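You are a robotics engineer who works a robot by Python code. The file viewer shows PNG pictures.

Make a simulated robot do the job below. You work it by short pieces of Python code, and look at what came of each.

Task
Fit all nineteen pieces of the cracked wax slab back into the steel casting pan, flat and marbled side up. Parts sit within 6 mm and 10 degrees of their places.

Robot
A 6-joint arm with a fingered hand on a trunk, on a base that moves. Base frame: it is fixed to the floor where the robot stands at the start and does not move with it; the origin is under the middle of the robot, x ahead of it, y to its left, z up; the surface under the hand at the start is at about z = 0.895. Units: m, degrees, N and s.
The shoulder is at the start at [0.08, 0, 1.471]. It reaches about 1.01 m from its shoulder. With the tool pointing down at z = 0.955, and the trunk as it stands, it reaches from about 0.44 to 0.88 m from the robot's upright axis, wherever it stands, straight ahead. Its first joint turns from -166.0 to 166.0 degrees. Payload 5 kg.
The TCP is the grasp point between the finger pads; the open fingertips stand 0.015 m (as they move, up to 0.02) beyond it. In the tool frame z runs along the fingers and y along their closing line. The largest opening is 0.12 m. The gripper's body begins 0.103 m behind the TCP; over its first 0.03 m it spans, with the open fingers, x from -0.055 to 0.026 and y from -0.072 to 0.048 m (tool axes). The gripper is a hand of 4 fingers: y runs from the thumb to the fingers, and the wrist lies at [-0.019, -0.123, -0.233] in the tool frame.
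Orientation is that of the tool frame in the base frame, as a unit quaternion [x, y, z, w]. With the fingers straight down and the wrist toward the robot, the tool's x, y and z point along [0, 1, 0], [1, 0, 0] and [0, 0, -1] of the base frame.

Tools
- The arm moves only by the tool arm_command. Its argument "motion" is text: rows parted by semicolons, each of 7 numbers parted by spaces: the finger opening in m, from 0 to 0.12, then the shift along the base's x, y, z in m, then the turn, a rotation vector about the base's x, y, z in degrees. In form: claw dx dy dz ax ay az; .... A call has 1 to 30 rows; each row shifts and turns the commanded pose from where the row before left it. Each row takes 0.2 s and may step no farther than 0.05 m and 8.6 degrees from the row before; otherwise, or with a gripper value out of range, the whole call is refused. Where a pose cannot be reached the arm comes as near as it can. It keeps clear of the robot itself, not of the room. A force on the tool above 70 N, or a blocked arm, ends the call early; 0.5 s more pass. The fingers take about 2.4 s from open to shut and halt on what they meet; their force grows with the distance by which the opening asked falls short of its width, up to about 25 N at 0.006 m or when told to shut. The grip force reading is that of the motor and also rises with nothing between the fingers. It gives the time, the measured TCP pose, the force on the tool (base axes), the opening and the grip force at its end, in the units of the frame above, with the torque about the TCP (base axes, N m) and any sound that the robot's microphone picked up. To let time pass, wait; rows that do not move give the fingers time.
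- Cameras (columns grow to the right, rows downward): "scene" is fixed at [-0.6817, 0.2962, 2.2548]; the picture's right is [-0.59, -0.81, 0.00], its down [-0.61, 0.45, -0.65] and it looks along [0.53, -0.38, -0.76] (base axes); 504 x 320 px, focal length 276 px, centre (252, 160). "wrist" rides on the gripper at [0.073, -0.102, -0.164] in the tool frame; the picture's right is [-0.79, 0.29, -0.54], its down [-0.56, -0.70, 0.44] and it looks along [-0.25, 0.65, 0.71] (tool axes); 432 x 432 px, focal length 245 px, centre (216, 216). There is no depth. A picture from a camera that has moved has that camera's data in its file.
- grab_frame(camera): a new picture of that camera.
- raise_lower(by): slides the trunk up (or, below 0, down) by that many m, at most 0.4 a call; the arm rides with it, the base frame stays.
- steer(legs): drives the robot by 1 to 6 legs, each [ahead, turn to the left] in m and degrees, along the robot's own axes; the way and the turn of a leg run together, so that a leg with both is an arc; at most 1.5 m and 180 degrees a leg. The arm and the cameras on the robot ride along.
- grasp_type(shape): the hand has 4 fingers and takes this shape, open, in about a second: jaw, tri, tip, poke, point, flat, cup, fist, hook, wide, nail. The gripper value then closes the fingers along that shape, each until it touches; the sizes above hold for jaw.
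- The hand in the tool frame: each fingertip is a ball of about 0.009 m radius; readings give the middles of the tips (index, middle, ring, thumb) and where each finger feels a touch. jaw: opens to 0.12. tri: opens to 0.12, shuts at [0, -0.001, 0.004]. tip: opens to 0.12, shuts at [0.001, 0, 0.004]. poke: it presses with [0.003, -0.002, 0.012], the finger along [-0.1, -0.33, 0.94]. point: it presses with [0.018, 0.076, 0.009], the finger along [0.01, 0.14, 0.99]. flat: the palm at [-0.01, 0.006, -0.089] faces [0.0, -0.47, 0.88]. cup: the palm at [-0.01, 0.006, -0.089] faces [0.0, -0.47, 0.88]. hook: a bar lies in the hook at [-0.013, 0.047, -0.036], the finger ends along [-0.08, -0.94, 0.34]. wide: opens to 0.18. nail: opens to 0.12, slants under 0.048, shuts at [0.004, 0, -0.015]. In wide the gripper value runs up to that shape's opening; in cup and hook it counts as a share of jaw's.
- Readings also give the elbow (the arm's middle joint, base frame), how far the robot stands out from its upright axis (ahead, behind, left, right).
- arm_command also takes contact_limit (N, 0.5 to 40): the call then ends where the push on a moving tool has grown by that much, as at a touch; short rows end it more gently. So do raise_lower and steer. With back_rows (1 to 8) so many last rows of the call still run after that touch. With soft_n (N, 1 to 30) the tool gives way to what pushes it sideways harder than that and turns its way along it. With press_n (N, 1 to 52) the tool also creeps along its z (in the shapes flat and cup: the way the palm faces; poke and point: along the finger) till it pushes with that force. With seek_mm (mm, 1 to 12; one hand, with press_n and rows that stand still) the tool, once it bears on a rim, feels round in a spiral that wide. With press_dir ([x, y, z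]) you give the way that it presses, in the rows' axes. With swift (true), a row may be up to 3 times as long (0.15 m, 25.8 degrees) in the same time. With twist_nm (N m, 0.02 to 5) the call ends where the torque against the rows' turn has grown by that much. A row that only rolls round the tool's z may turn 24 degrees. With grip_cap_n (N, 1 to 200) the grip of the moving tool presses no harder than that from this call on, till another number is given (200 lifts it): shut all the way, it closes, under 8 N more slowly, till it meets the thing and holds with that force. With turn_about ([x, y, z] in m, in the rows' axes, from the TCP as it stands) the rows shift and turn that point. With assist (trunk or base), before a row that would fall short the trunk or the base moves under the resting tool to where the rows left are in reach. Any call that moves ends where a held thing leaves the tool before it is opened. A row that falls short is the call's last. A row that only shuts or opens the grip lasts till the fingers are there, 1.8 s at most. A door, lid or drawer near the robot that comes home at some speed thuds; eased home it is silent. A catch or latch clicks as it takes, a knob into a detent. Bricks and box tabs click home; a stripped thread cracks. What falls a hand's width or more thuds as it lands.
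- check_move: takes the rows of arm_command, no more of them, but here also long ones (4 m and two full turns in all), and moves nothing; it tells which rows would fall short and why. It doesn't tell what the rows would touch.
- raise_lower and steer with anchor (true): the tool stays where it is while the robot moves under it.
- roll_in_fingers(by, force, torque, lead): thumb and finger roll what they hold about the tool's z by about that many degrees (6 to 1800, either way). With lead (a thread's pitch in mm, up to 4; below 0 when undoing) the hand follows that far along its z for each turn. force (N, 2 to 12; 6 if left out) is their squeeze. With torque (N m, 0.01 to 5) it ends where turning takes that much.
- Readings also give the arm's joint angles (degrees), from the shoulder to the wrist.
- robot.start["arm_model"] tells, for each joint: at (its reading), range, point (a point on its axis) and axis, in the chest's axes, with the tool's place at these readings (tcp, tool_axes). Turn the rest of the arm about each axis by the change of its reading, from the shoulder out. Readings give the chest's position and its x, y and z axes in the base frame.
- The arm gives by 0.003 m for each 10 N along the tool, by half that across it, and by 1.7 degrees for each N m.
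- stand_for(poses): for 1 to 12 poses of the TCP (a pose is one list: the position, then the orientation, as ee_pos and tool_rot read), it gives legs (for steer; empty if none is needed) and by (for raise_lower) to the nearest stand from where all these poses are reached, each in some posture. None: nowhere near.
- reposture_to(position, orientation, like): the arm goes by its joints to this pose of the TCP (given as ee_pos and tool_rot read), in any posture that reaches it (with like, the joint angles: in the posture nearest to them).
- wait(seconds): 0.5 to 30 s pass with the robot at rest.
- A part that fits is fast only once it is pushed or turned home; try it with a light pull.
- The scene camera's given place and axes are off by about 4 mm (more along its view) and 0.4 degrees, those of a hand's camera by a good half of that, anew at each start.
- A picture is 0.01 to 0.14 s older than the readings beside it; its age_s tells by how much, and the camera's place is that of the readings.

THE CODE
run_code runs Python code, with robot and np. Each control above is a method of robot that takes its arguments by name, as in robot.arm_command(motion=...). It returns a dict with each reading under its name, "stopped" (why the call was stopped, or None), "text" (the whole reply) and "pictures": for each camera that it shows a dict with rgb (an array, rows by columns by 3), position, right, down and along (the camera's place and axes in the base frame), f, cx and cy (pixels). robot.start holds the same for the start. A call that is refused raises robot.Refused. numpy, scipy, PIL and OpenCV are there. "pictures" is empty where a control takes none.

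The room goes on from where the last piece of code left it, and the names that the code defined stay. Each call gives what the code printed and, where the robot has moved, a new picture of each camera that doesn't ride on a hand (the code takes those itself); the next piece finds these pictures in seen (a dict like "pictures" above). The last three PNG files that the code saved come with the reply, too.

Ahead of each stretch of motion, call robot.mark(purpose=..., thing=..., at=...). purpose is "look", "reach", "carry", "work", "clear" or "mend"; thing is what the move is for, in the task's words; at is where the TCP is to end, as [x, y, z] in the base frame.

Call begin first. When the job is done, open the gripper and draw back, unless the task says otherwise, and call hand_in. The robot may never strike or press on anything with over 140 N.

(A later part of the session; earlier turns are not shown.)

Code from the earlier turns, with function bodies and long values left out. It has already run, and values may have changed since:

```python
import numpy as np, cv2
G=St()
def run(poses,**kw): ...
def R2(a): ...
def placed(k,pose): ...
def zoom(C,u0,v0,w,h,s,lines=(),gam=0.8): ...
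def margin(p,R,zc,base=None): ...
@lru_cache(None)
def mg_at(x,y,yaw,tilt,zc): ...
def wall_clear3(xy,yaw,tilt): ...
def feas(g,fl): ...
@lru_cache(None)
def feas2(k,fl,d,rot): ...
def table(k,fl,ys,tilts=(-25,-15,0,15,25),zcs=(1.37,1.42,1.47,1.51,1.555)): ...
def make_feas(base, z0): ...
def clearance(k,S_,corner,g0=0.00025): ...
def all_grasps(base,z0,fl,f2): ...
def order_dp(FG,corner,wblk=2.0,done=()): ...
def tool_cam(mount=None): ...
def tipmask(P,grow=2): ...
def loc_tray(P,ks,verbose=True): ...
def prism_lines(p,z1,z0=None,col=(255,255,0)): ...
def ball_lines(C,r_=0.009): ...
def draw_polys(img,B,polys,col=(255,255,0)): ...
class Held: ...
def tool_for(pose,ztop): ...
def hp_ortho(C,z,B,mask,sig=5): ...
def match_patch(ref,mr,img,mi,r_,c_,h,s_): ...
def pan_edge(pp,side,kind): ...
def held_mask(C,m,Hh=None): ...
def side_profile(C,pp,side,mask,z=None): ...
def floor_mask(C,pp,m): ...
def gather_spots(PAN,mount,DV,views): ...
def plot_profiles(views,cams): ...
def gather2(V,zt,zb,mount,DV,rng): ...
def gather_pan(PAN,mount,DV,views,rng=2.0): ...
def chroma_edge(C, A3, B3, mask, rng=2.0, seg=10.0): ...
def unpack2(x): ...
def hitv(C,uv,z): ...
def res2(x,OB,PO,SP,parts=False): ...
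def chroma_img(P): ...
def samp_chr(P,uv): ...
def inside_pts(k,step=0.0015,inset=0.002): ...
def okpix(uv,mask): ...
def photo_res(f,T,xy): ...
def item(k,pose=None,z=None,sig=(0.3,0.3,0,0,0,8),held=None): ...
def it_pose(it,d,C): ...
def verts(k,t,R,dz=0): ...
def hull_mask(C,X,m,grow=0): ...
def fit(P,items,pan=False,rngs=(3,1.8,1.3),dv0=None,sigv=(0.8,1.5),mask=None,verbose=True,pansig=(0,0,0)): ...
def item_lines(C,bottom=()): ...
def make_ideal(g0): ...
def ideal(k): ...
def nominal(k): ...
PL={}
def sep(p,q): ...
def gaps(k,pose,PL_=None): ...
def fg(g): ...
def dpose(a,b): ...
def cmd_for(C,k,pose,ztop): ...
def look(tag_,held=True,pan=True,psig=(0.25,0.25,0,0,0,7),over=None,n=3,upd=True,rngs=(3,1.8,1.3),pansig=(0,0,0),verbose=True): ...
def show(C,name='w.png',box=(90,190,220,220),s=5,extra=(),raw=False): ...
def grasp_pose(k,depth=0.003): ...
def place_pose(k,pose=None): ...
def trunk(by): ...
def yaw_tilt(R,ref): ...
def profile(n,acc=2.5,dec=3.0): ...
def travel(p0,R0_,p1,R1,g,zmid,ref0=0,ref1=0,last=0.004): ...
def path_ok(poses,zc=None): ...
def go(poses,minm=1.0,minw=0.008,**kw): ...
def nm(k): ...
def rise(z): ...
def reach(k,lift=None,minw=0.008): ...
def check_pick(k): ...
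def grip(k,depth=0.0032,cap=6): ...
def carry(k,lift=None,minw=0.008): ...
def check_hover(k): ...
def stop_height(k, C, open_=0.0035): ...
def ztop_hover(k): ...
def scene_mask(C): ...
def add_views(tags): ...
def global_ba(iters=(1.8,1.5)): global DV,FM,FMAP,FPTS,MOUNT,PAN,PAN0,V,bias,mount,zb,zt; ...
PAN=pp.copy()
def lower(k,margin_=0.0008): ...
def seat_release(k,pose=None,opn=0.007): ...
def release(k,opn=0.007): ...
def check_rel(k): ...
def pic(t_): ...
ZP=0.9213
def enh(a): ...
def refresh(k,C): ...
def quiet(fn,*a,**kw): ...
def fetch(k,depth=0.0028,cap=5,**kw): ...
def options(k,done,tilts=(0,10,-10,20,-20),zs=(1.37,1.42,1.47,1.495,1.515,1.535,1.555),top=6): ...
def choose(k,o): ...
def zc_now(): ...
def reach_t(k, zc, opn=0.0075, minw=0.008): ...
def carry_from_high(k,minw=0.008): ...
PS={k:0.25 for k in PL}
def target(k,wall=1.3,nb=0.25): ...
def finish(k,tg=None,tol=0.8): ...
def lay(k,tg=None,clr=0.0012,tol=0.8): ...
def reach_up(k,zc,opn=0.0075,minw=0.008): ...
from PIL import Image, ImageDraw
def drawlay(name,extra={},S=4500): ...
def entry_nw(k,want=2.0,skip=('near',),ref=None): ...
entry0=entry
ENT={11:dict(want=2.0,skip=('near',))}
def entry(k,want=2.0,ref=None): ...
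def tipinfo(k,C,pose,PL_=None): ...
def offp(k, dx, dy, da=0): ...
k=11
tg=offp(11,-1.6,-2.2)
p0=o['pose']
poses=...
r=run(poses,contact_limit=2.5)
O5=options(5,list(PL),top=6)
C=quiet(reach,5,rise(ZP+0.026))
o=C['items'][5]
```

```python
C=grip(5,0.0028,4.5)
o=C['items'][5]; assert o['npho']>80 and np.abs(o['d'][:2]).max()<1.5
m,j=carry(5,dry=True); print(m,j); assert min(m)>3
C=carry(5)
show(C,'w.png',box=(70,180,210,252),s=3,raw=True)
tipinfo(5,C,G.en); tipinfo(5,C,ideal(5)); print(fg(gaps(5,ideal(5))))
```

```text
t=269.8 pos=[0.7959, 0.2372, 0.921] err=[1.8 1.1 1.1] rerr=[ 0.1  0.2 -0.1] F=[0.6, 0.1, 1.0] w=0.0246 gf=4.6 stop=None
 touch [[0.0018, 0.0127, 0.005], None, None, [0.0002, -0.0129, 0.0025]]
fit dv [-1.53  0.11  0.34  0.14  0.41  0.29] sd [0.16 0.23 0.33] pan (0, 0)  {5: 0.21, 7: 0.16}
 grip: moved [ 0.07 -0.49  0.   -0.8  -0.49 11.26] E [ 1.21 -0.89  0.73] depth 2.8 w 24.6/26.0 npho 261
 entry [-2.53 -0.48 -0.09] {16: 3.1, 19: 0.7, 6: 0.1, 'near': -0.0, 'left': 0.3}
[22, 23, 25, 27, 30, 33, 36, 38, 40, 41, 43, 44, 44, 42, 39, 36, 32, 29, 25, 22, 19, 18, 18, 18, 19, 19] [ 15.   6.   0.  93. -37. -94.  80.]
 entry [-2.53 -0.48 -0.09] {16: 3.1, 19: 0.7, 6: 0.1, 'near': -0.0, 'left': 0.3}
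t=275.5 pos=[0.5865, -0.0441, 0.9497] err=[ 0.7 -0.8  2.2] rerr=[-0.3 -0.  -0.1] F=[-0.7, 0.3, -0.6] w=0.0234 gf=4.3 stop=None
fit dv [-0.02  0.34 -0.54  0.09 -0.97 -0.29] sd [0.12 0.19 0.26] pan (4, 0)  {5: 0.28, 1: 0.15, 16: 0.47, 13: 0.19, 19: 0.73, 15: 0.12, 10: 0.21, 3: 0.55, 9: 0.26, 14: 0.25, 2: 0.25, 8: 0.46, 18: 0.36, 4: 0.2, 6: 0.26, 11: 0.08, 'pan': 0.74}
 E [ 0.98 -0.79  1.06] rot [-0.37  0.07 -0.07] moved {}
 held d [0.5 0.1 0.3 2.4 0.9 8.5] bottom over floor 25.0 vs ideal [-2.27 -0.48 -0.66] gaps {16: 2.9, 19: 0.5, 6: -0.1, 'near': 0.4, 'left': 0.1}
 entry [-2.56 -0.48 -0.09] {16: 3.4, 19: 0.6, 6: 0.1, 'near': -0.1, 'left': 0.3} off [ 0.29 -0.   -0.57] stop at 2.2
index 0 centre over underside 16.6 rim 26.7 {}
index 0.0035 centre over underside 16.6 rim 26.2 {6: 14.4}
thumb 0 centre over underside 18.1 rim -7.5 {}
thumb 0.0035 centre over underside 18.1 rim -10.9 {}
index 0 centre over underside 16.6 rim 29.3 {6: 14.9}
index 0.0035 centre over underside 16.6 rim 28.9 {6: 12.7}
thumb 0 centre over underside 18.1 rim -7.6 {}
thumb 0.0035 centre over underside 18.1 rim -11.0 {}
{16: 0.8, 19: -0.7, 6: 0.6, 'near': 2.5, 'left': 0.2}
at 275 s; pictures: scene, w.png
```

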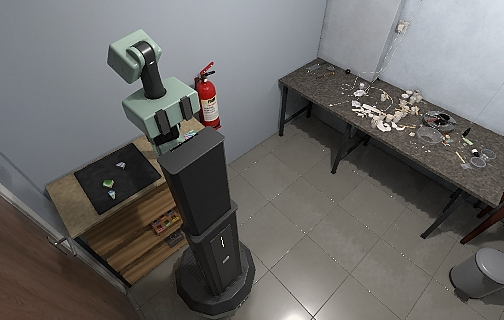

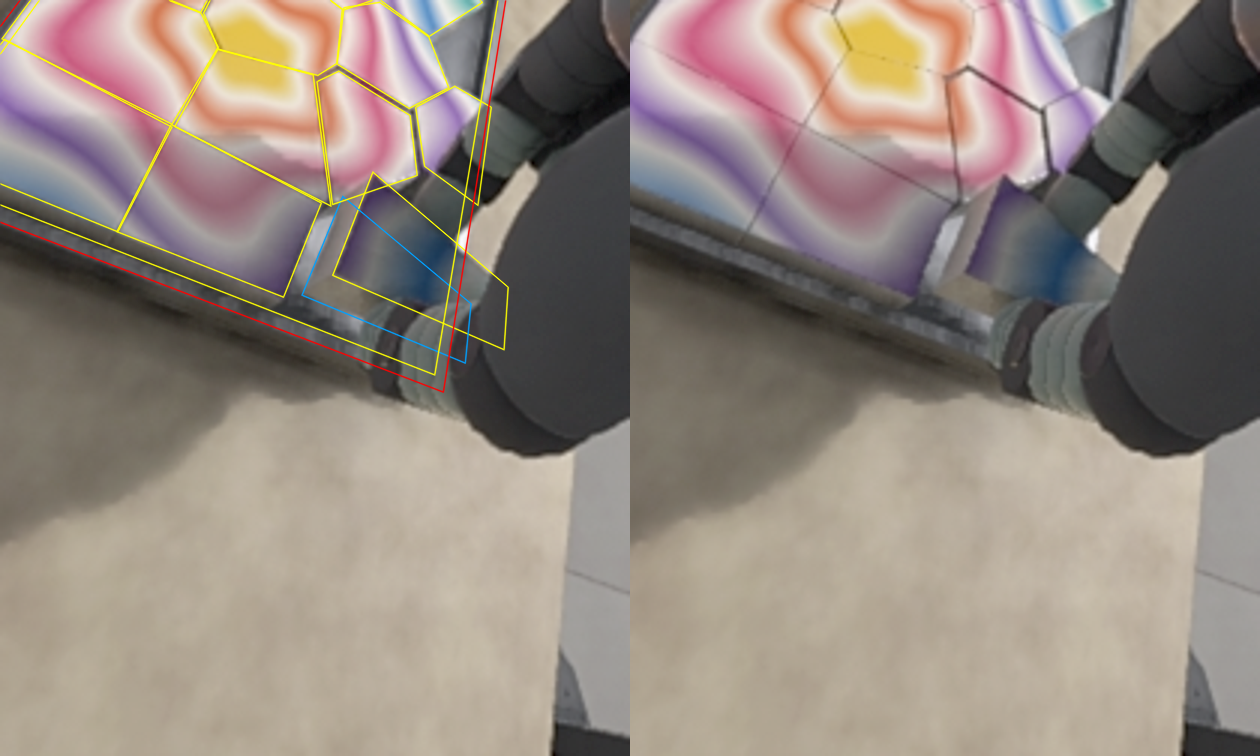

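```python
from PIL import ImageDraw
def drawzoom(name,cen,extra=[],S=14000,W=1000):
    im=Image.new('RGB',(W,W),'white'); d=ImageDraw.Draw(im); th=PAN[2]; c0=(np.array(cen)-PAN[:2])@R2(th)
    def px(P):
        q=(np.atleast_2d(P)-PAN[:2])@R2(th)-c0
        return [(W/2-y*S,W/2-x*S) for x,y in q]
    c=np.array([[1,1],[1,-1],[-1,-1],[-1,1]])*PAN[3:5]/2
    d.polygon(px(PAN[:2]+c@R2(th).T),outline='black')
    for k in PL: d.polygon(px(placed(k,PL[k])),fill=(200,220,255),outline='blue'); d.text(px(PL[k][:2])[0],str(k),fill='black')
    for k,p,col in extra: d.polygon(px(placed(k,p)),outline=col)
    im.save(name)
drawzoom('lay.png',ideal(5)[:2]+[0,-0.012],[(5,ideal(5),'red'),(7,ideal(7),'red'),(5,offp(5,-1,-1.3),'green'),(6,ideal(6),'orange'),(19,ideal(19),'orange')])
for d in [(-1,-1.3,0),(-1.3,-1.2,0),(-1.2,-1.5,1),(-1.2,-1.5,2),(-1.2,-2,3),(-1.2,-1.5,-1),(-3,1.5,0),(-4,1,0)]:
    print(d,fg(gaps(5,offp(5,*d))))
print(placed(5,ideal(5)).shape, ((placed(5,ideal(5))-PAN[:2])@R2(PAN[2])*1e3).round(1), PAN[3:5]*500)
print(((placed(19,PL[19])-PAN[:2])@R2(PAN[2])*1e3).round(1));print(((placed(6,PL[6])-PAN[:2])@R2(PAN[2])*1e3).round(1));print(((placed(16,PL[16])-PAN[:2])@R2(PAN[2])*1e3).round(1))
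Image.fromarray(np.hstack([zoom(C,150,220,70,70,9,item_lines(C,[]),gam=0.7),zoom(C,150,220,70,70,9,gam=0.7)])).save('w.png')
```

```text
(-1, -1.3, 0) {16: 1.7, 19: -1.1, 6: -0.9, 'near': 1.5, 'left': 1.5}
(-1.3, -1.2, 0) {16: 2.0, 19: -0.8, 6: -0.9, 'near': 1.2, 'left': 1.4}
(-1.2, -1.5, 1) {16: 2.0, 19: -1.2, 6: -0.7, 'near': 1.1, 'left': 1.3}
(-1.2, -1.5, 2) {16: 1.7, 19: -1.4, 6: -0.3, 'near': 0.9, 'left': 0.8}
(-1.2, -2, 3) {16: 1.4, 19: -1.5, 6: -0.4, 'near': 0.7, 'left': 0.9}
(-1.2, -1.5, -1) {16: 1.6, 19: -0.6, 6: -1.6, 'near': 1.5, 'left': 1.3}
(-3, 1.5, 0) {16: 3.9, 19: 1.1, 6: 1.6, 'near': -0.5, 'left': -1.3}
(-4, 1, 0) {16: 4.9, 19: 2.1, 6: 1.9, 'near': -1.5, 'left': -0.8}
(4, 2) [[-18.9 100.5]
 [-73.3 100.4]
 [-72.   82.1]
 [-21.8  67.4]] [ 75.81329389 100.70266598]
[[ 27.3  65.9]
 [-23.7  68.1]
 [ -4.9  26.5]
 [ 25.8  35. ]]
[[-49.8  43.8]
 [-42.1  22.3]
 [-12.8  19.9]
 [ -6.9  28.2]
 [-24.1  67.5]]
[[-20.5  68.6]
 [ 28.3  65.8]
 [ 28.7 100.4]
 [-18.1 100.1]]
at 275 s; pictures: lay.png, w.png
```

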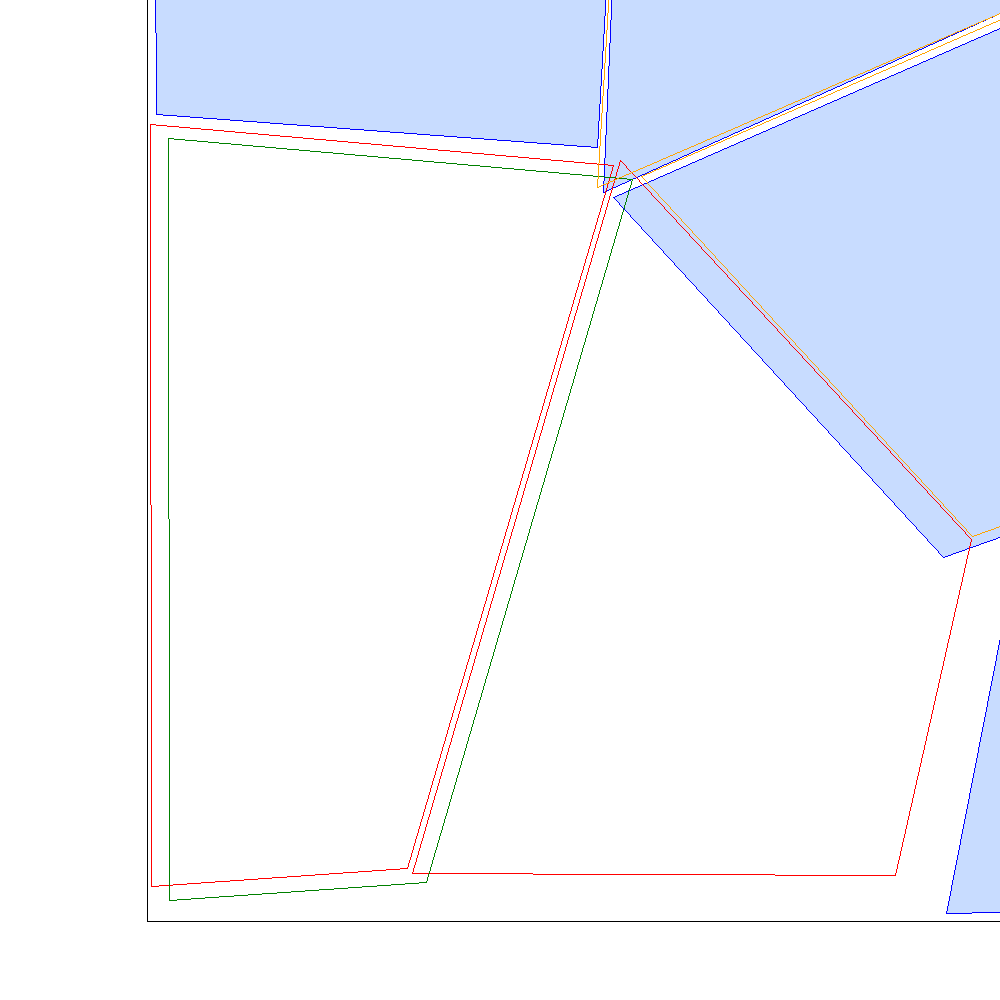

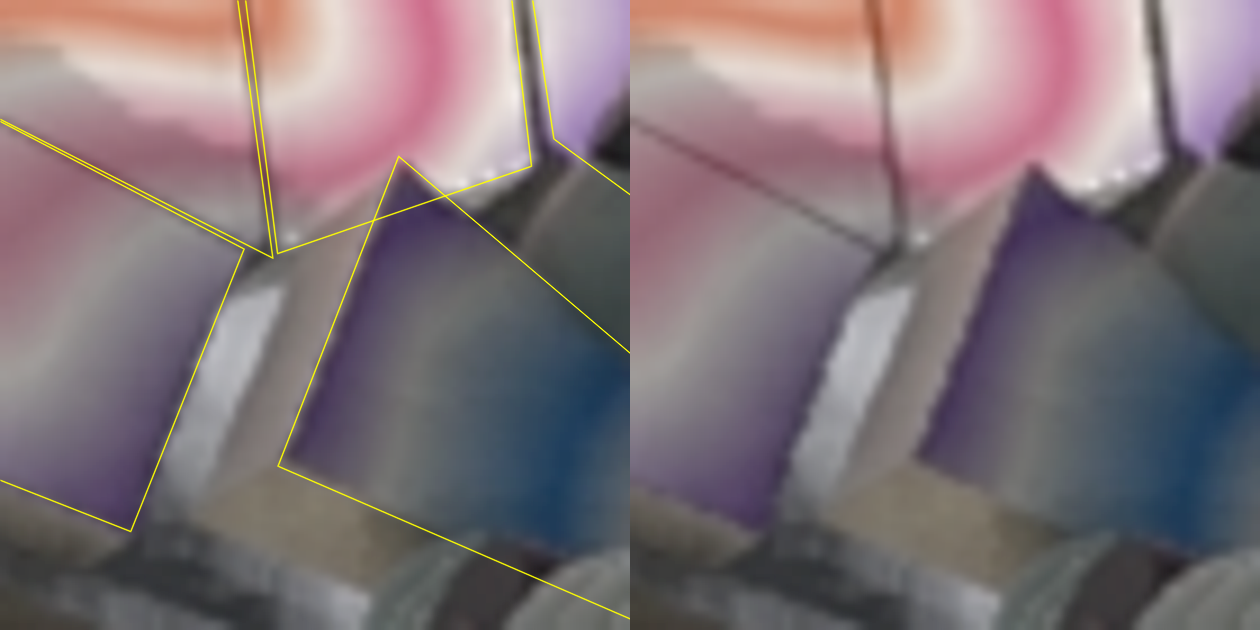

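```python
k=5; G.en=offp(5,-3.5,1.2); tg=offp(5,-1.5,-1.3); print(fg(gaps(5,G.en)),fg(gaps(5,tg)))
poses=[(*cmd_for(C,k,G.en,ZP+h),0.0) for h in (0.0243,0.0225,0.020,0.0175,0.0145,0.0125)]
poses+=[(*cmd_for(C,k,G.en+(tg-G.en)*f,ZP+h),0.0) for f,h in ((0.35,0.0113),(0.7,0.0107),(0.92,0.0105),(1,0.0105),(1,0.0105))]
r=run(poses,contact_limit=2.5)
if r['stopped']: G.p=np.array(r['ee_pos'])-G.E
PS.update({6:1.0,19:0.5})
C=look('in5',rngs=(4,2,1.3)); print(dpose(C['items'][k]['pose'],tg))
print({j:dpose(PL[j],ideal(j)).tolist() for j in (6,4,19,3,16)})
show(C,'w.png',box=(70,180,210,252),s=3,raw=True)
```

```text
{16: 4.4, 19: 1.6, 6: 1.7, 'near': -1.0, 'left': -1.0} {16: 2.2, 19: -0.6, 6: -1.1, 'near': 1.0, 'left': 1.5}
t=277.8 pos=[0.5885, -0.0442, 0.9333] err=[1.7 0.1 0.3] rerr=[ 0.1 -0.3 -0.3] F=[0.9, -0.1, -0.4] w=0.0234 gf=4.7 stop=None
fit dv [ 1.85 -1.16  0.3  -0.22 -0.95  0.  ] sd [0.12 0.21 0.26] pan (2, 0)  {5: 0.2, 1: 0.17, 16: 0.52, 13: 0.19, 19: 0.7, 15: 0.13, 10: 0.22, 3: 0.57, 9: 0.26, 14: 0.27, 2: 0.25, 8: 0.49, 18: 0.38, 4: 0.19, 6: 0.4, 'pan': 0.5}
 E [1.09 0.17 0.56] rot [ 0.06 -0.29 -0.21] moved {}
 held d [0.4 0.2 0.2 1.1 6.1 1.8] bottom over floor 10.1 vs ideal [-1.23 -0.58  0.25] gaps {16: 2.2, 19: -0.8, 6: 0.0, 'near': 1.2, 'left': 0.5}
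[0.06 0.93 0.25]
{6: [-1.77, 1.68, -0.39], 4: [-0.13, -0.23, 0.41], 19: [-0.17, 0.1, 0.64], 3: [-0.36, 0.1, 1.2], 16: [0.66, -0.03, 0.17]}
at 278 s; pictures: scene, w.png
```

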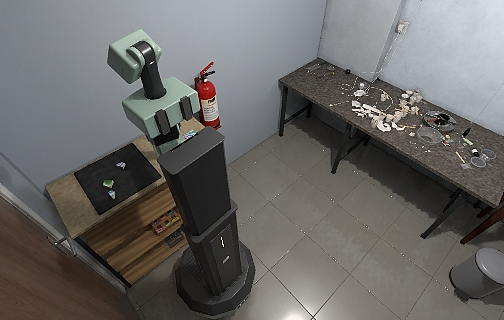

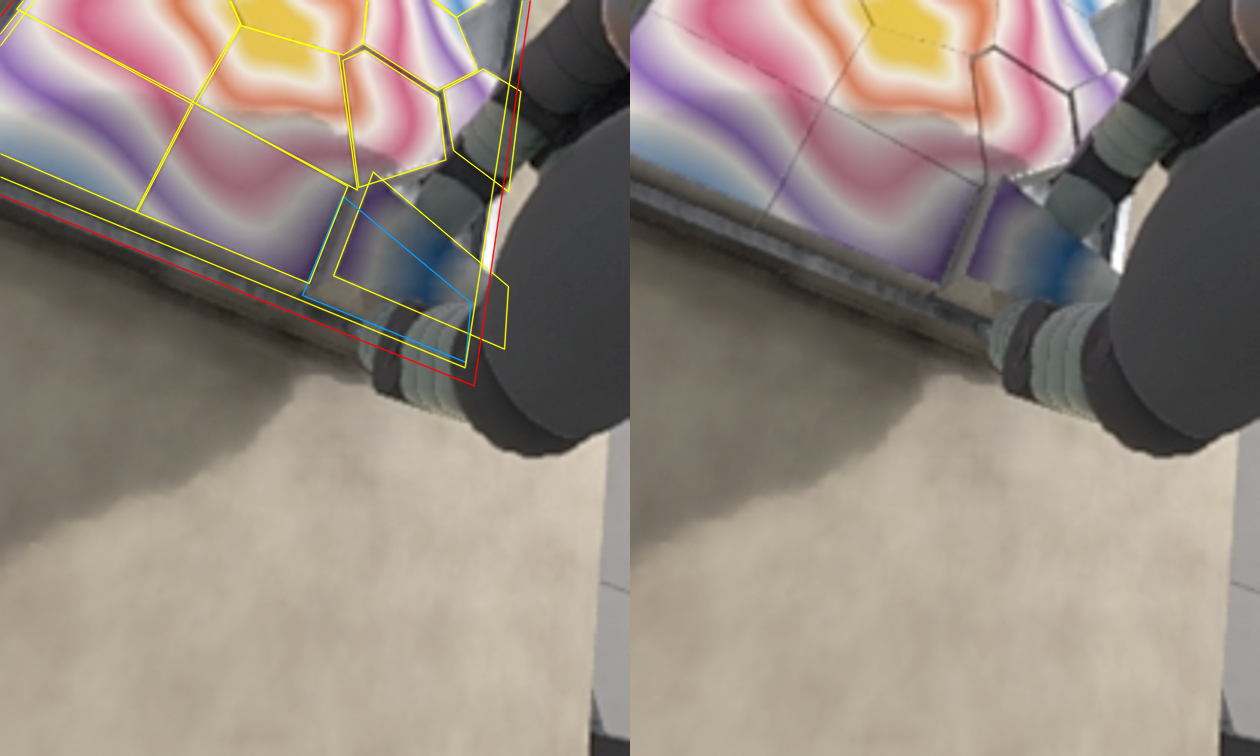

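```python
k=5; p0=C['items'][k]['pose']; tg=offp(5,-1.4,-1.4); tg[2]=p0[2]
poses=[(*cmd_for(C,k,p0+(tg-p0)*f,ZP+h),0.0) for f,h in ((0.8,0.0098),(1,0.0092),(1,0.0078),(1,0.0062),(1,0.0045),(1,0.0032),(1,0.0032))]
r=run(poses,contact_limit=2.5)
if r['stopped']: G.p=np.array(r['ee_pos'])-G.E
PS.update({6:1.0,19:0.5})
C=look('in5b',rngs=(4,2,1.3)); print(dpose(C['items'][k]['pose'],tg), stop_height(5,C))
print({j:dpose(PL[j],ideal(j)).tolist() for j in (6,4,19,3,16)})
show(C,'w.png',box=(70,180,210,252),s=3,raw=True)
```

```text
t=279.4 pos=[0.588, -0.0448, 0.9273] err=[1.2 0.5 1.2] rerr=[ 0.1 -0.3 -0.3] F=[-0.2, -0.1, -0.1] w=0.0234 gf=5.1 stop=None
fit dv [ 0.55 -0.58  0.3   0.32 -1.3  -0.43] sd [0.11 0.21 0.25] pan (2, 0)  {5: 0.19, 1: 0.17, 16: 0.54, 13: 0.19, 19: 0.74, 15: 0.13, 10: 0.18, 3: 0.56, 9: 0.24, 14: 0.28, 2: 0.23, 8: 0.49, 18: 0.35, 4: 0.18, 6: 0.44, 'pan': 0.59}
 E [ 1.49 -0.32  0.63] rot [ 0.04 -0.26 -0.22] moved {6: [0.19, -1.21, -0.61]}
 held d [ 0.5 -0.   0.1  0.5  1.6  1.4] bottom over floor 3.4 vs ideal [-0.8  -1.92  0.26] gaps {16: 1.8, 19: -1.1, 6: -0.1, 'near': 1.4, 'left': 1.9}
[ 0.38 -0.32  0.01] 0.002239598115443605
{6: [-1.58, 0.47, -1.0], 4: [-0.08, -0.26, 0.44], 19: [-0.13, 0.11, 0.6], 3: [-0.39, 0.13, 1.24], 16: [0.66, -0.03, 0.2]}
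at 279 s; pictures: scene, w.png
```

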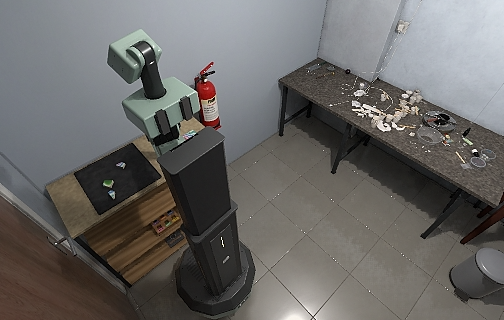

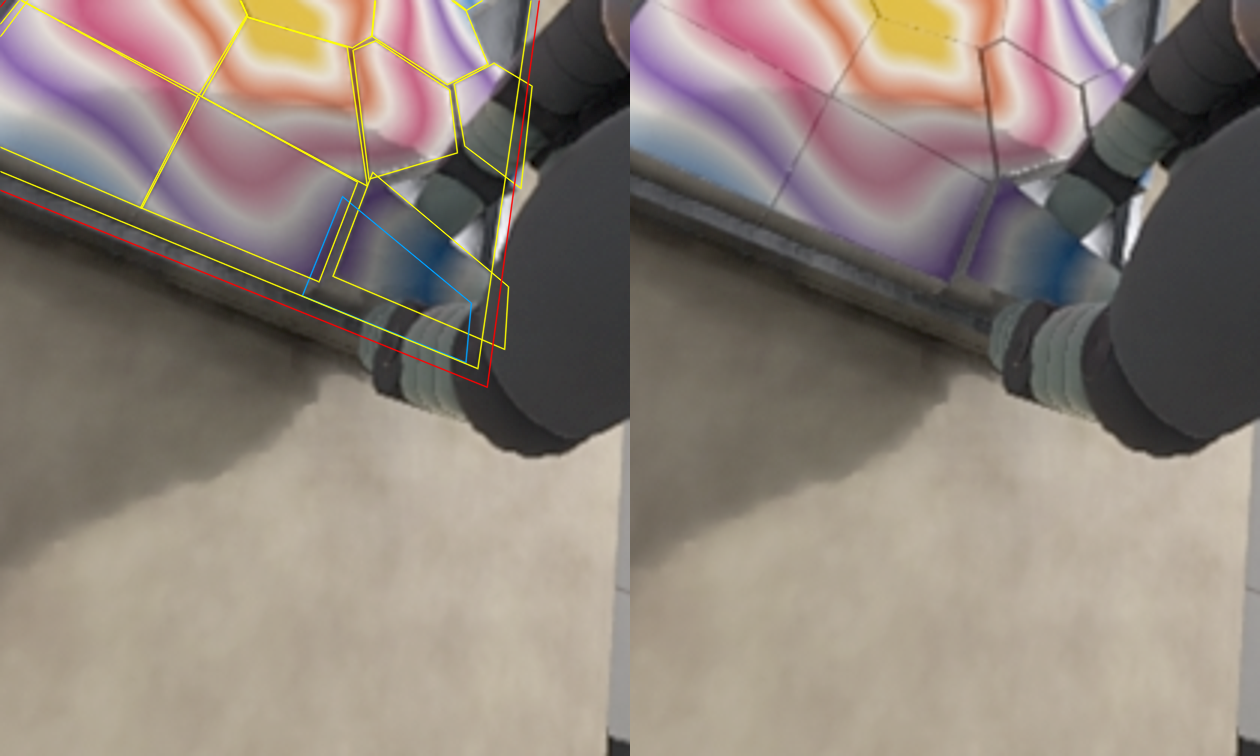

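```python
G.en=C['items'][5]['pose']
C=finish(5,offp(5,-0.2,-0.1),0.8)
print({j:dpose(PL[j],ideal(j)).tolist() for j in PL if j in (5,6,4,19,3,16,11)})
show(C,'w.png',box=(70,180,210,252),s=3,raw=True)
```

```text
t=280.3 F=[-0.8, 0.5, -0.3] w=0.0234 gf=4.2 stop=None
 mean F [0.12, 0.28, -0.41]
  fit  [0.11 0.21 0.24] pan (2, 0)   med max 0.69
 E [1.35 0.06 0.66] rot [ 0.06 -0.26 -0.23] moved {}
 held d [ 0.5 -0.1  0.1  0.2  1.6  0.6] bottom over floor 3.0 vs ideal [-0.36  0.33  0.29] gaps {16: 1.2, 19: -0.5, 6: 2.2, 'near': 2.1, 'left': -0.3}
 off target [-0.18  0.46  0.29]
t=281.8 F=[-0.3, -0.2, 1.3] w=0.0306 gf=0.1 stop=None
 6dof [  0.9   0.1  -0.1  12.8 -14.6 -11.1] med 0.21 npho 359
  fit  [0.11 0.2  0.24] pan (2, 0)   med max 0.7
 E [1.33 0.06 0.86] rot [ 0.09 -0.27 -0.22] moved {5: [1.01, 0.31, -0.36]}
 laid 5 vs ideal [ 0.65  0.65 -0.07] {16: 0.2, 19: -0.4, 6: 2.5, 'near': 3.3, 'left': -0.3}
{16: [0.75, -0.02, 0.16], 19: [-0.07, 0.08, 0.41], 3: [-0.42, 0.1, 1.29], 4: [-0.09, -0.31, 0.49], 6: [-1.64, 0.43, -0.97], 11: [-2.11, -3.12, 1.22], 5: [0.65, 0.65, -0.07]}
at 282 s; pictures: scene, w.png
```

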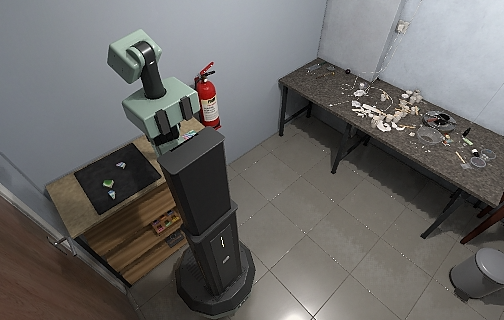

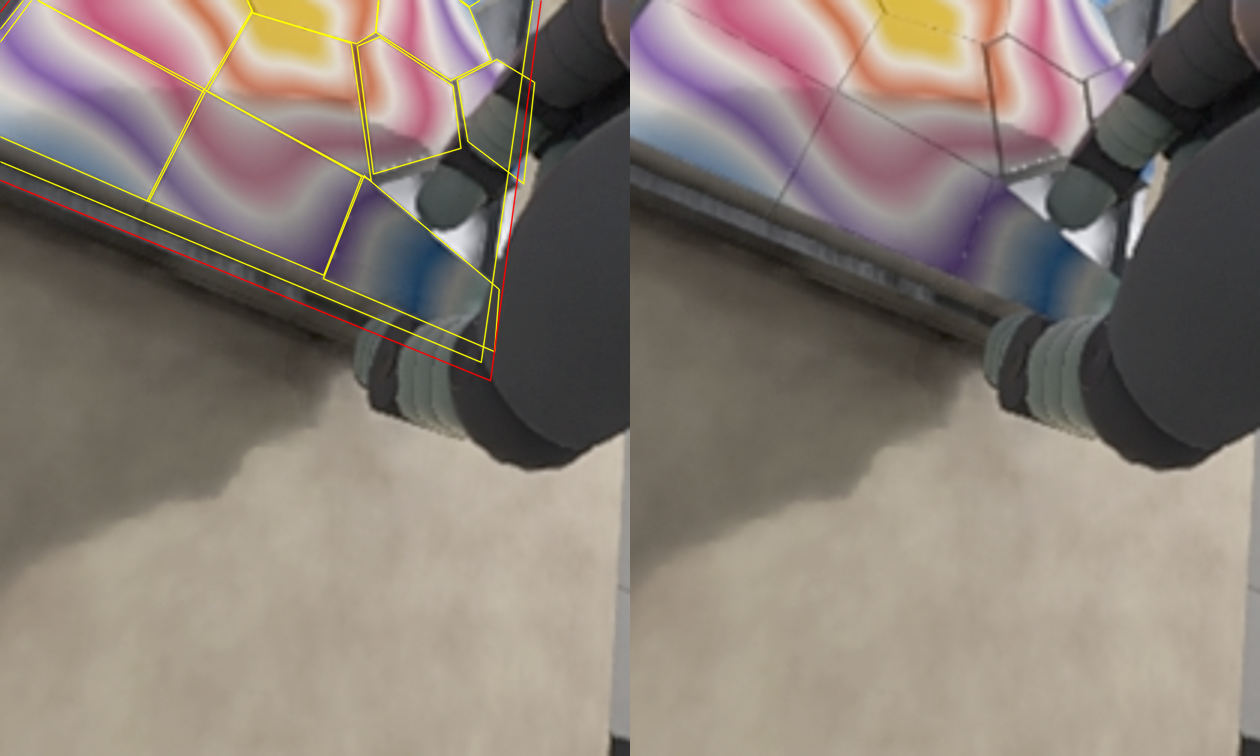

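```python
O7=options(7,list(PL),top=8)
e=entry0(7); print(dpose(e,ideal(7)),fg(gaps(7,e)))
e2=entry_nw(7,2.0,('near',)); print(dpose(e2,ideal(7)),fg(gaps(7,e2)))
print(fg(gaps(7,ideal(7))))
drawzoom('lay.png',ideal(7)[:2]+[0,-0.0],[(7,ideal(7),'red'),(7,e2,'green'),(7,e,'orange')],S=10000)
for o in O7[:4]:
    g=o[1]; print(g['a'],g['b'],g['an'],g['w'],g['off'],[((ideal(7)[:2]+R2(ideal(7)[2])@c-PAN[:2])@R2(PAN[2])*1e3).round(1) for c in (g['ca'],g['cb'])])
print(((placed(7,ideal(7))-PAN[:2])@R2(PAN[2])*1e3).round(1), (ideal(7)[:2]-PAN[:2])@R2(PAN[2])*1e3)
```

```text
7 0 c2.5 (1, 3) an2 off0 mg10 -53->-96 t0 [5, 10, 16, 19, 22, 25, 24] [-5, 0, 6, 9, 11, 14, 16] idx/thumb over [[11], [5]] wall 131 nb 96
7 1 c2.6 (1, 3) an4 off0 mg10 -54->-97 t0 [5, 10, 16, 19, 22, 24, 24] [-6, 0, 5, 8, 11, 13, 16] idx/thumb over [[11], [5]] wall 131 nb 97
7 2 c3.2 (1, 3) an2 off0 mg10 126->83 t-10 [0, 4, 10, 14, 13, 8, -9] [-9, -8, -2, 0, 2, 5, 7] idx/thumb over [[5], [11]] wall 77 nb 96
7 3 c3.2 (1, 3) an2 off0 mg10 126->83 t0 [-2, 3, 7, -9, -9, -9, -9] [-9, -9, -6, -3, -1, 1, 4] idx/thumb over [[5], [11]] wall 42 nb 96
[-2.84  0.29 -0.11] {16: 3.7, 19: 1.0, 6: 0.8, 11: 3.5, 5: 1.2, 'near': 0.5}
[-4.69 -0.22 -0.11] {16: 5.6, 19: 2.8, 6: 1.9, 11: 3.0, 5: 1.9, 'near': -1.4}
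{16: 1.9, 19: -1.3, 6: -1.6, 11: 3.5, 5: 1.0, 'near': 3.3}
1 3 2.2374110591758907 0.032281438154380754 0.0004956152029365352 [array([-60.3,  35.3]), array([-47.3,  83.9])]
1 3 4.011975207293405 0.03227056885055603 6.454665257941278e-05 [array([-60.3,  35.3]), array([-46.3,  83.6])]
1 3 2.2374110591758907 0.032281438154380754 0.0004956152029365352 [array([-60.3,  35.3]), array([-47.3,  83.9])]
1 3 2.2374110591758907 0.032281438154380754 0.0004956152029365352 [array([-60.3,  35.3]), array([-47.3,  83.9])]
[[-72.4  81.8]
 [-72.5  47.3]
 [-48.5  41.9]
 [-21.5  66.9]] [-53.05945424  61.36765829]
at 282 s; pictures: lay.png
```

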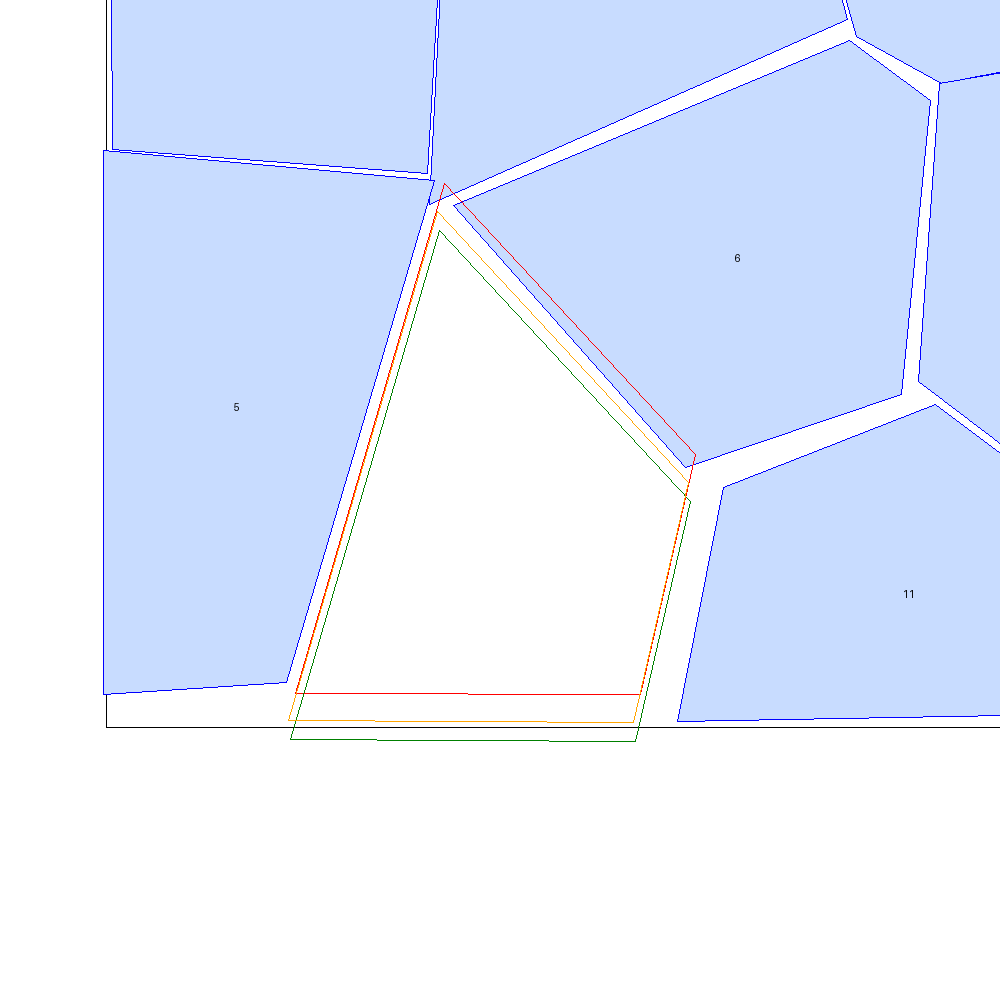

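```python
choose(7,O7[1]); ENT[7]=dict(want=2.3,skip=('near',))
C=quiet(reach,7,rise(ZP+0.026))
show(C,'w.png',box=(70,180,210,252),s=3,raw=True)
o=C['items'][7]; print(o['d'].round(2),o['med'],o['npho'])
```

```text
t=285.6 F=[1.0, -0.8, 0.0] w=0.0390 gf=0.1 stop=None
  fit  [0.62 0.65 0.59] pan (0, 0)   med max 0.15
 E [ 1.38 -0.45  0.83] rot [-0.04 -0.03 -0.19] moved {}
 target True 0.15 334 [ 0.27  0.59  0.    0.    0.   -1.81]
[ 0.27  0.59  0.    0.    0.   -1.81] 0.15 334
at 286 s; pictures: scene, w.png
```

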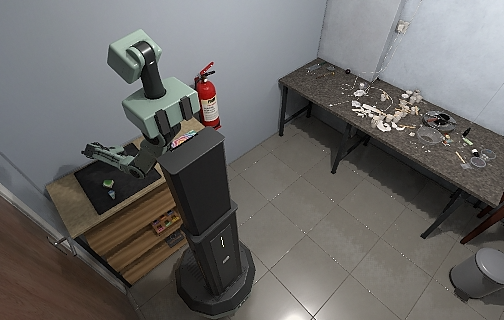

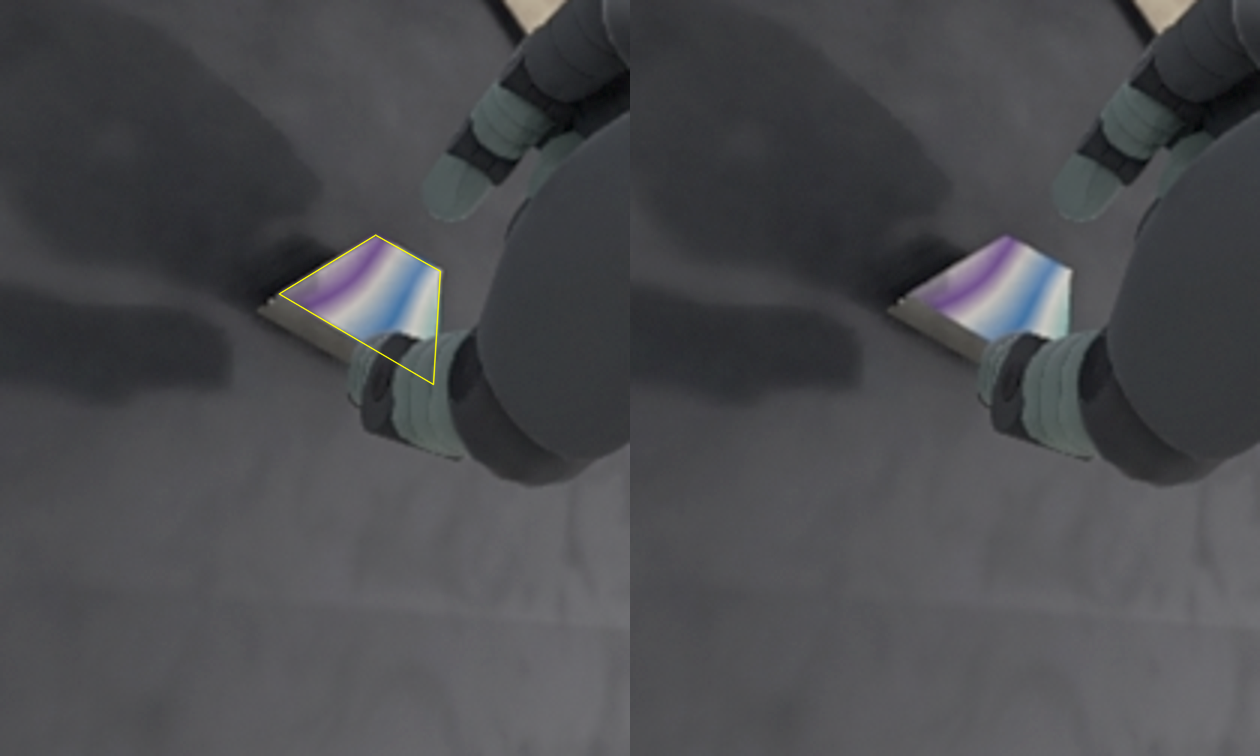

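```python
C=grip(7,0.0026,4.5)
o=C['items'][7]; assert o['npho']>80 and np.abs(o['d'][:2]).max()<1.5
m,j=carry(7,dry=True); print(m,j); assert min(m)>3
C=carry(7)
show(C,'w.png',box=(70,180,210,252),s=3,raw=True)
tipinfo(7,C,G.en); tipinfo(7,C,ideal(7)); print(fg(gaps(7,ideal(7))))
```

```text
t=287.8 pos=[0.7266, 0.3101, 0.9212] err=[1.6 0.9 1.1] rerr=[ 0.1 -0.1 -0.1] F=[-0.1, -0.1, 0.9] w=0.0267 gf=5.0 stop=None
 touch [[0.0008, 0.015, 0.0057], None, None, [0.0, -0.0171, 0.004]]
fit dv [ 0.39  0.03 -0.02  0.01  0.01 -0.02] sd [0.69 0.71 0.65] pan (0, 0)  {7: 0.27}
 grip: moved [-0.69  0.12  0.   -0.06 -0.09 26.64] E [ 1.45 -0.05  0.67] depth 2.8 w 26.7/32.3 npho 260
 entry [-5.24 -0.44 -0.11] {16: 6.1, 19: 3.4, 6: 2.2, 11: 2.7, 5: 2.2, 'near': -2.0}
[24, 25, 27, 25, 22, 19, 17, 15, 14, 14, 13, 13, 13, 14, 15, 15, 16, 16] [ 19.   9.   0.  90. -37. -97.  85.]
 entry [-5.24 -0.44 -0.11] {16: 6.1, 19: 3.4, 6: 2.2, 11: 2.7, 5: 2.2, 'near': -2.0}
t=291.8 pos=[0.5799, -0.0731, 0.9492] err=[0.5 0.9 1.5] rerr=[-0.1 -0.1  0.2] F=[-0.2, 0.8, -0.4] w=0.0252 gf=4.4 stop=None
fit dv [-0.6  -1.09  0.92  1.58  0.3  -0.43] sd [0.1  0.13 0.21] pan (7, 0)  {7: 0.34, 1: 0.18, 16: 0.57, 13: 0.27, 19: 1.17, 15: 0.15, 10: 0.2, 3: 0.42, 9: 0.28, 14: 0.28, 2: 0.25, 8: 0.34, 18: 0.24, 4: 0.19, 6: 0.67, 11: 0.36, 5: 0.64, 'pan': 0.31}
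 E [1.4  0.29 1.05] rot [-0.02 -0.09  0.27] moved {6: [-0.27, 0.37, 0.24], 5: [0.31, -0.33, 0.15]}
 held d [ 0.6  0.4  0.1  1.5  7.9 23.3] bottom over floor 25.3 vs ideal [-4.72 -0.62 -1.18] gaps {16: 5.4, 19: 3.2, 6: 1.4, 11: 2.3, 5: 1.7, 'near': -1.7}
 entry [-5.91 -0.64  0.03] {16: 6.8, 19: 4.0, 6: 2.2, 11: 2.4, 5: 2.2, 'near': -2.6} off [ 1.18  0.02 -1.21] stop at 16.1
index 0 centre over underside 15.7 rim 11.3 {6: 15.5, 11: -3.9}
index 0.0035 centre over underside 15.7 rim 10.3 {11: -7.4}
thumb 0 centre over underside 16.8 rim 17.6 {5: -6.7}
thumb 0.0035 centre over underside 16.8 rim 14.2 {5: -10.2}
index 0 centre over underside 15.7 rim 17.2 {6: 10.0, 11: -3.0}
index 0.0035 centre over underside 15.7 rim 16.2 {6: 12.0, 11: -6.5}
thumb 0 centre over underside 16.8 rim 17.8 {5: -8.1}
thumb 0.0035 centre over underside 16.8 rim 14.5 {5: -11.6}
{16: 1.9, 19: -1.3, 6: -2.0, 11: 3.4, 5: 0.8, 'near': 3.3}
at 292 s; pictures: scene, w.png
```

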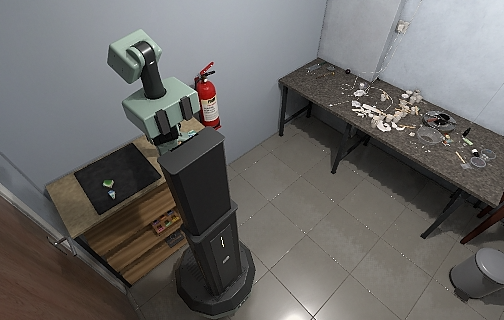

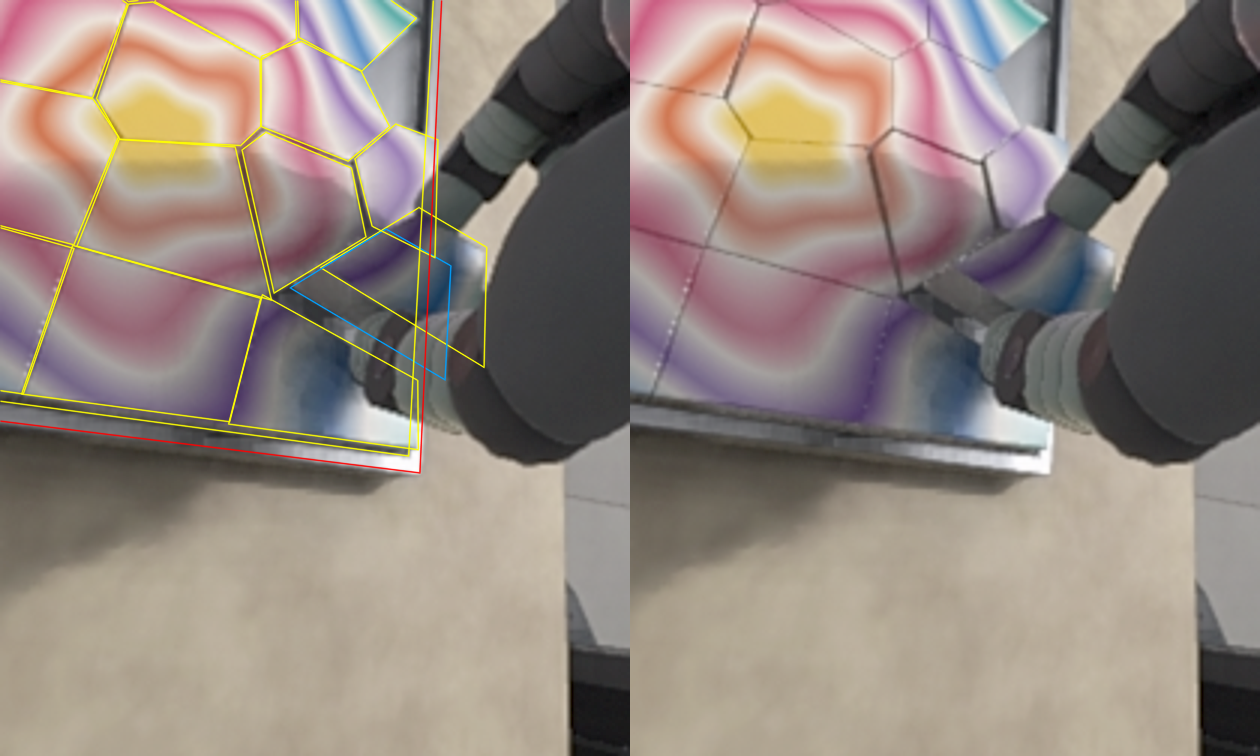

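```python
C=lower(7,0.0002)
show(C,'w.png',box=(70,180,210,252),s=3,raw=True)
```

```text
t=293.2 pos=[0.5791, -0.0737, 0.9389] err=[0.9 0.3 0.2] rerr=[ 0.1 -0.1 -0.1] F=[-0.1, -1.1, -0.6] w=0.0267 gf=4.4 stop=None
fit dv [ 1.33 -0.86  0.35  1.17 -0.9   0.61] sd [0.09 0.14 0.2 ] pan (6, 0)  {7: 0.32, 1: 0.18, 16: 0.57, 13: 0.23, 19: 1.18, 15: 0.14, 10: 0.19, 3: 0.35, 9: 0.28, 14: 0.28, 2: 0.24, 8: 0.34, 18: 0.22, 4: 0.17, 6: 0.57, 11: 0.29, 5: 0.54, 'pan': 0.61}
 E [ 1.18 -0.01  0.39] rot [-0.02 -0.08  0.03] moved {}
 held d [ 0.1  0.2  0.   3.   8.4 15.3] bottom over floor 15.8 vs ideal [-6.76 -0.65  0.26] gaps {16: 7.7, 19: 4.8, 6: 2.8, 11: 2.3, 5: 2.2, 'near': -3.4}
 wanted height 16.3 off [-0.85 -0.01  0.23]
at 293 s; pictures: scene, w.png
```

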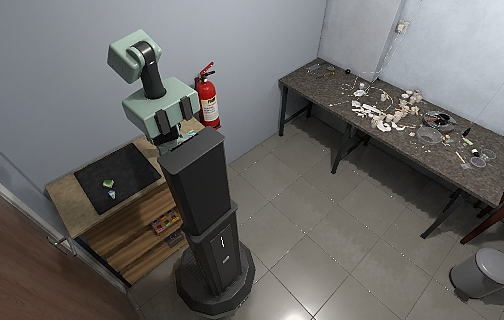

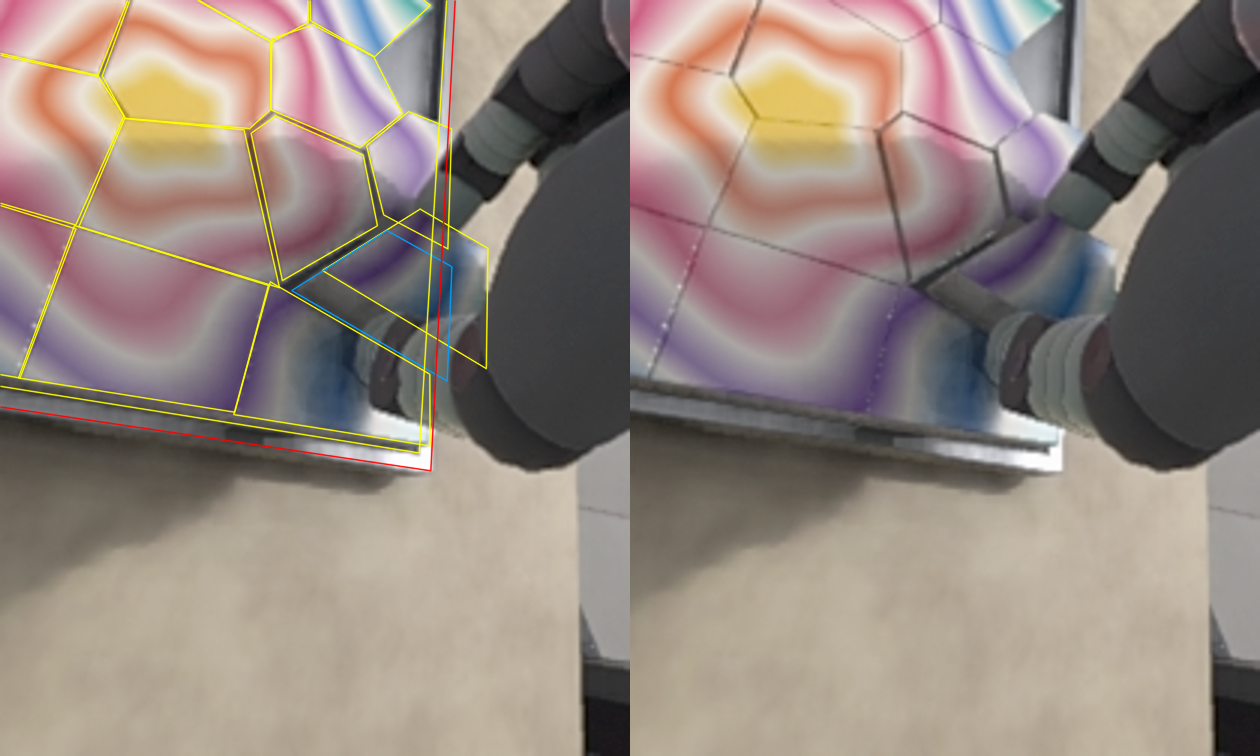

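```python
k=7; p0=C['items'][k]['pose']; tg=offp(7,-0.2,-0.7); tg[2]=p0[2]; print(fg(gaps(7,tg)))
poses=[(*cmd_for(C,k,p0+(tg-p0)*f,ZP+0.0159),0.0) for f in (0.15,0.35,0.55,0.72,0.86,0.95,1,1,1)]
r=run(poses,contact_limit=2.5); print(r.get('mean force'))
if r['stopped']: G.p=np.array(r['ee_pos'])-G.E
PS.update({6:1.5,19:0.5,11:0.6})
C=look('push7',over={6:item(6,(ideal(6)*0.6+PL[6]*0.4),ZP,sig=(1.5,1.5,0,0,0,40))},rngs=(4,2,1.3)); print(dpose(C['items'][k]['pose'],tg))
print({j:dpose(PL[j],ideal(j)).tolist() for j in (6,4,19,3,5,11)})
show(C,'w.png',box=(70,180,210,252),s=3,raw=True)
```

```text
{16: 2.5, 19: -0.8, 6: -2.5, 11: 2.6, 5: 1.4, 'near': 3.2}
t=295.2 pos=[0.586, -0.0747, 0.9395] err=[ 1.3 -0.6  0.6] rerr=[ 0.1 -0.2 -0.1] F=[0.0, 0.5, 0.3] w=0.0267 gf=4.5 stop=None
[-0.41, -0.16, -0.15]
fit dv [ 0.94 -0.44 -0.19  1.35 -0.4   0.52] sd [0.09 0.15 0.21] pan (5, 0)  {7: 0.27, 1: 0.2, 16: 0.51, 13: 0.31, 19: 1.28, 15: 0.16, 10: 0.22, 3: 0.36, 9: 0.29, 14: 0.26, 2: 0.24, 8: 0.34, 18: 0.24, 4: 0.18, 6: 0.69, 11: 0.13, 5: 0.69, 'pan': 0.13}
 E [ 1.19 -0.03  0.81] rot [ 0.   -0.12  0.02] moved {6: [0.99, -0.5, -0.35]}
 held d [-0.   0.2  0.   3.   8.9  9.1] bottom over floor 16.3 vs ideal [-0.25 -0.77  0.6 ] gaps {16: 2.5, 19: -0.7, 6: -1.4, 11: 2.6, 5: 1.3, 'near': 2.9}
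[-0.15 -0.05  0.34]
{6: [-0.93, 0.35, -1.08], 4: [-0.07, -0.33, 0.5], 19: [-0.13, 0.21, 0.37], 3: [-0.34, 0.05, 1.05], 5: [1.0, 0.26, 0.16], 11: [-2.0, -2.96, 1.16]}
at 295 s; pictures: scene, w.png
```

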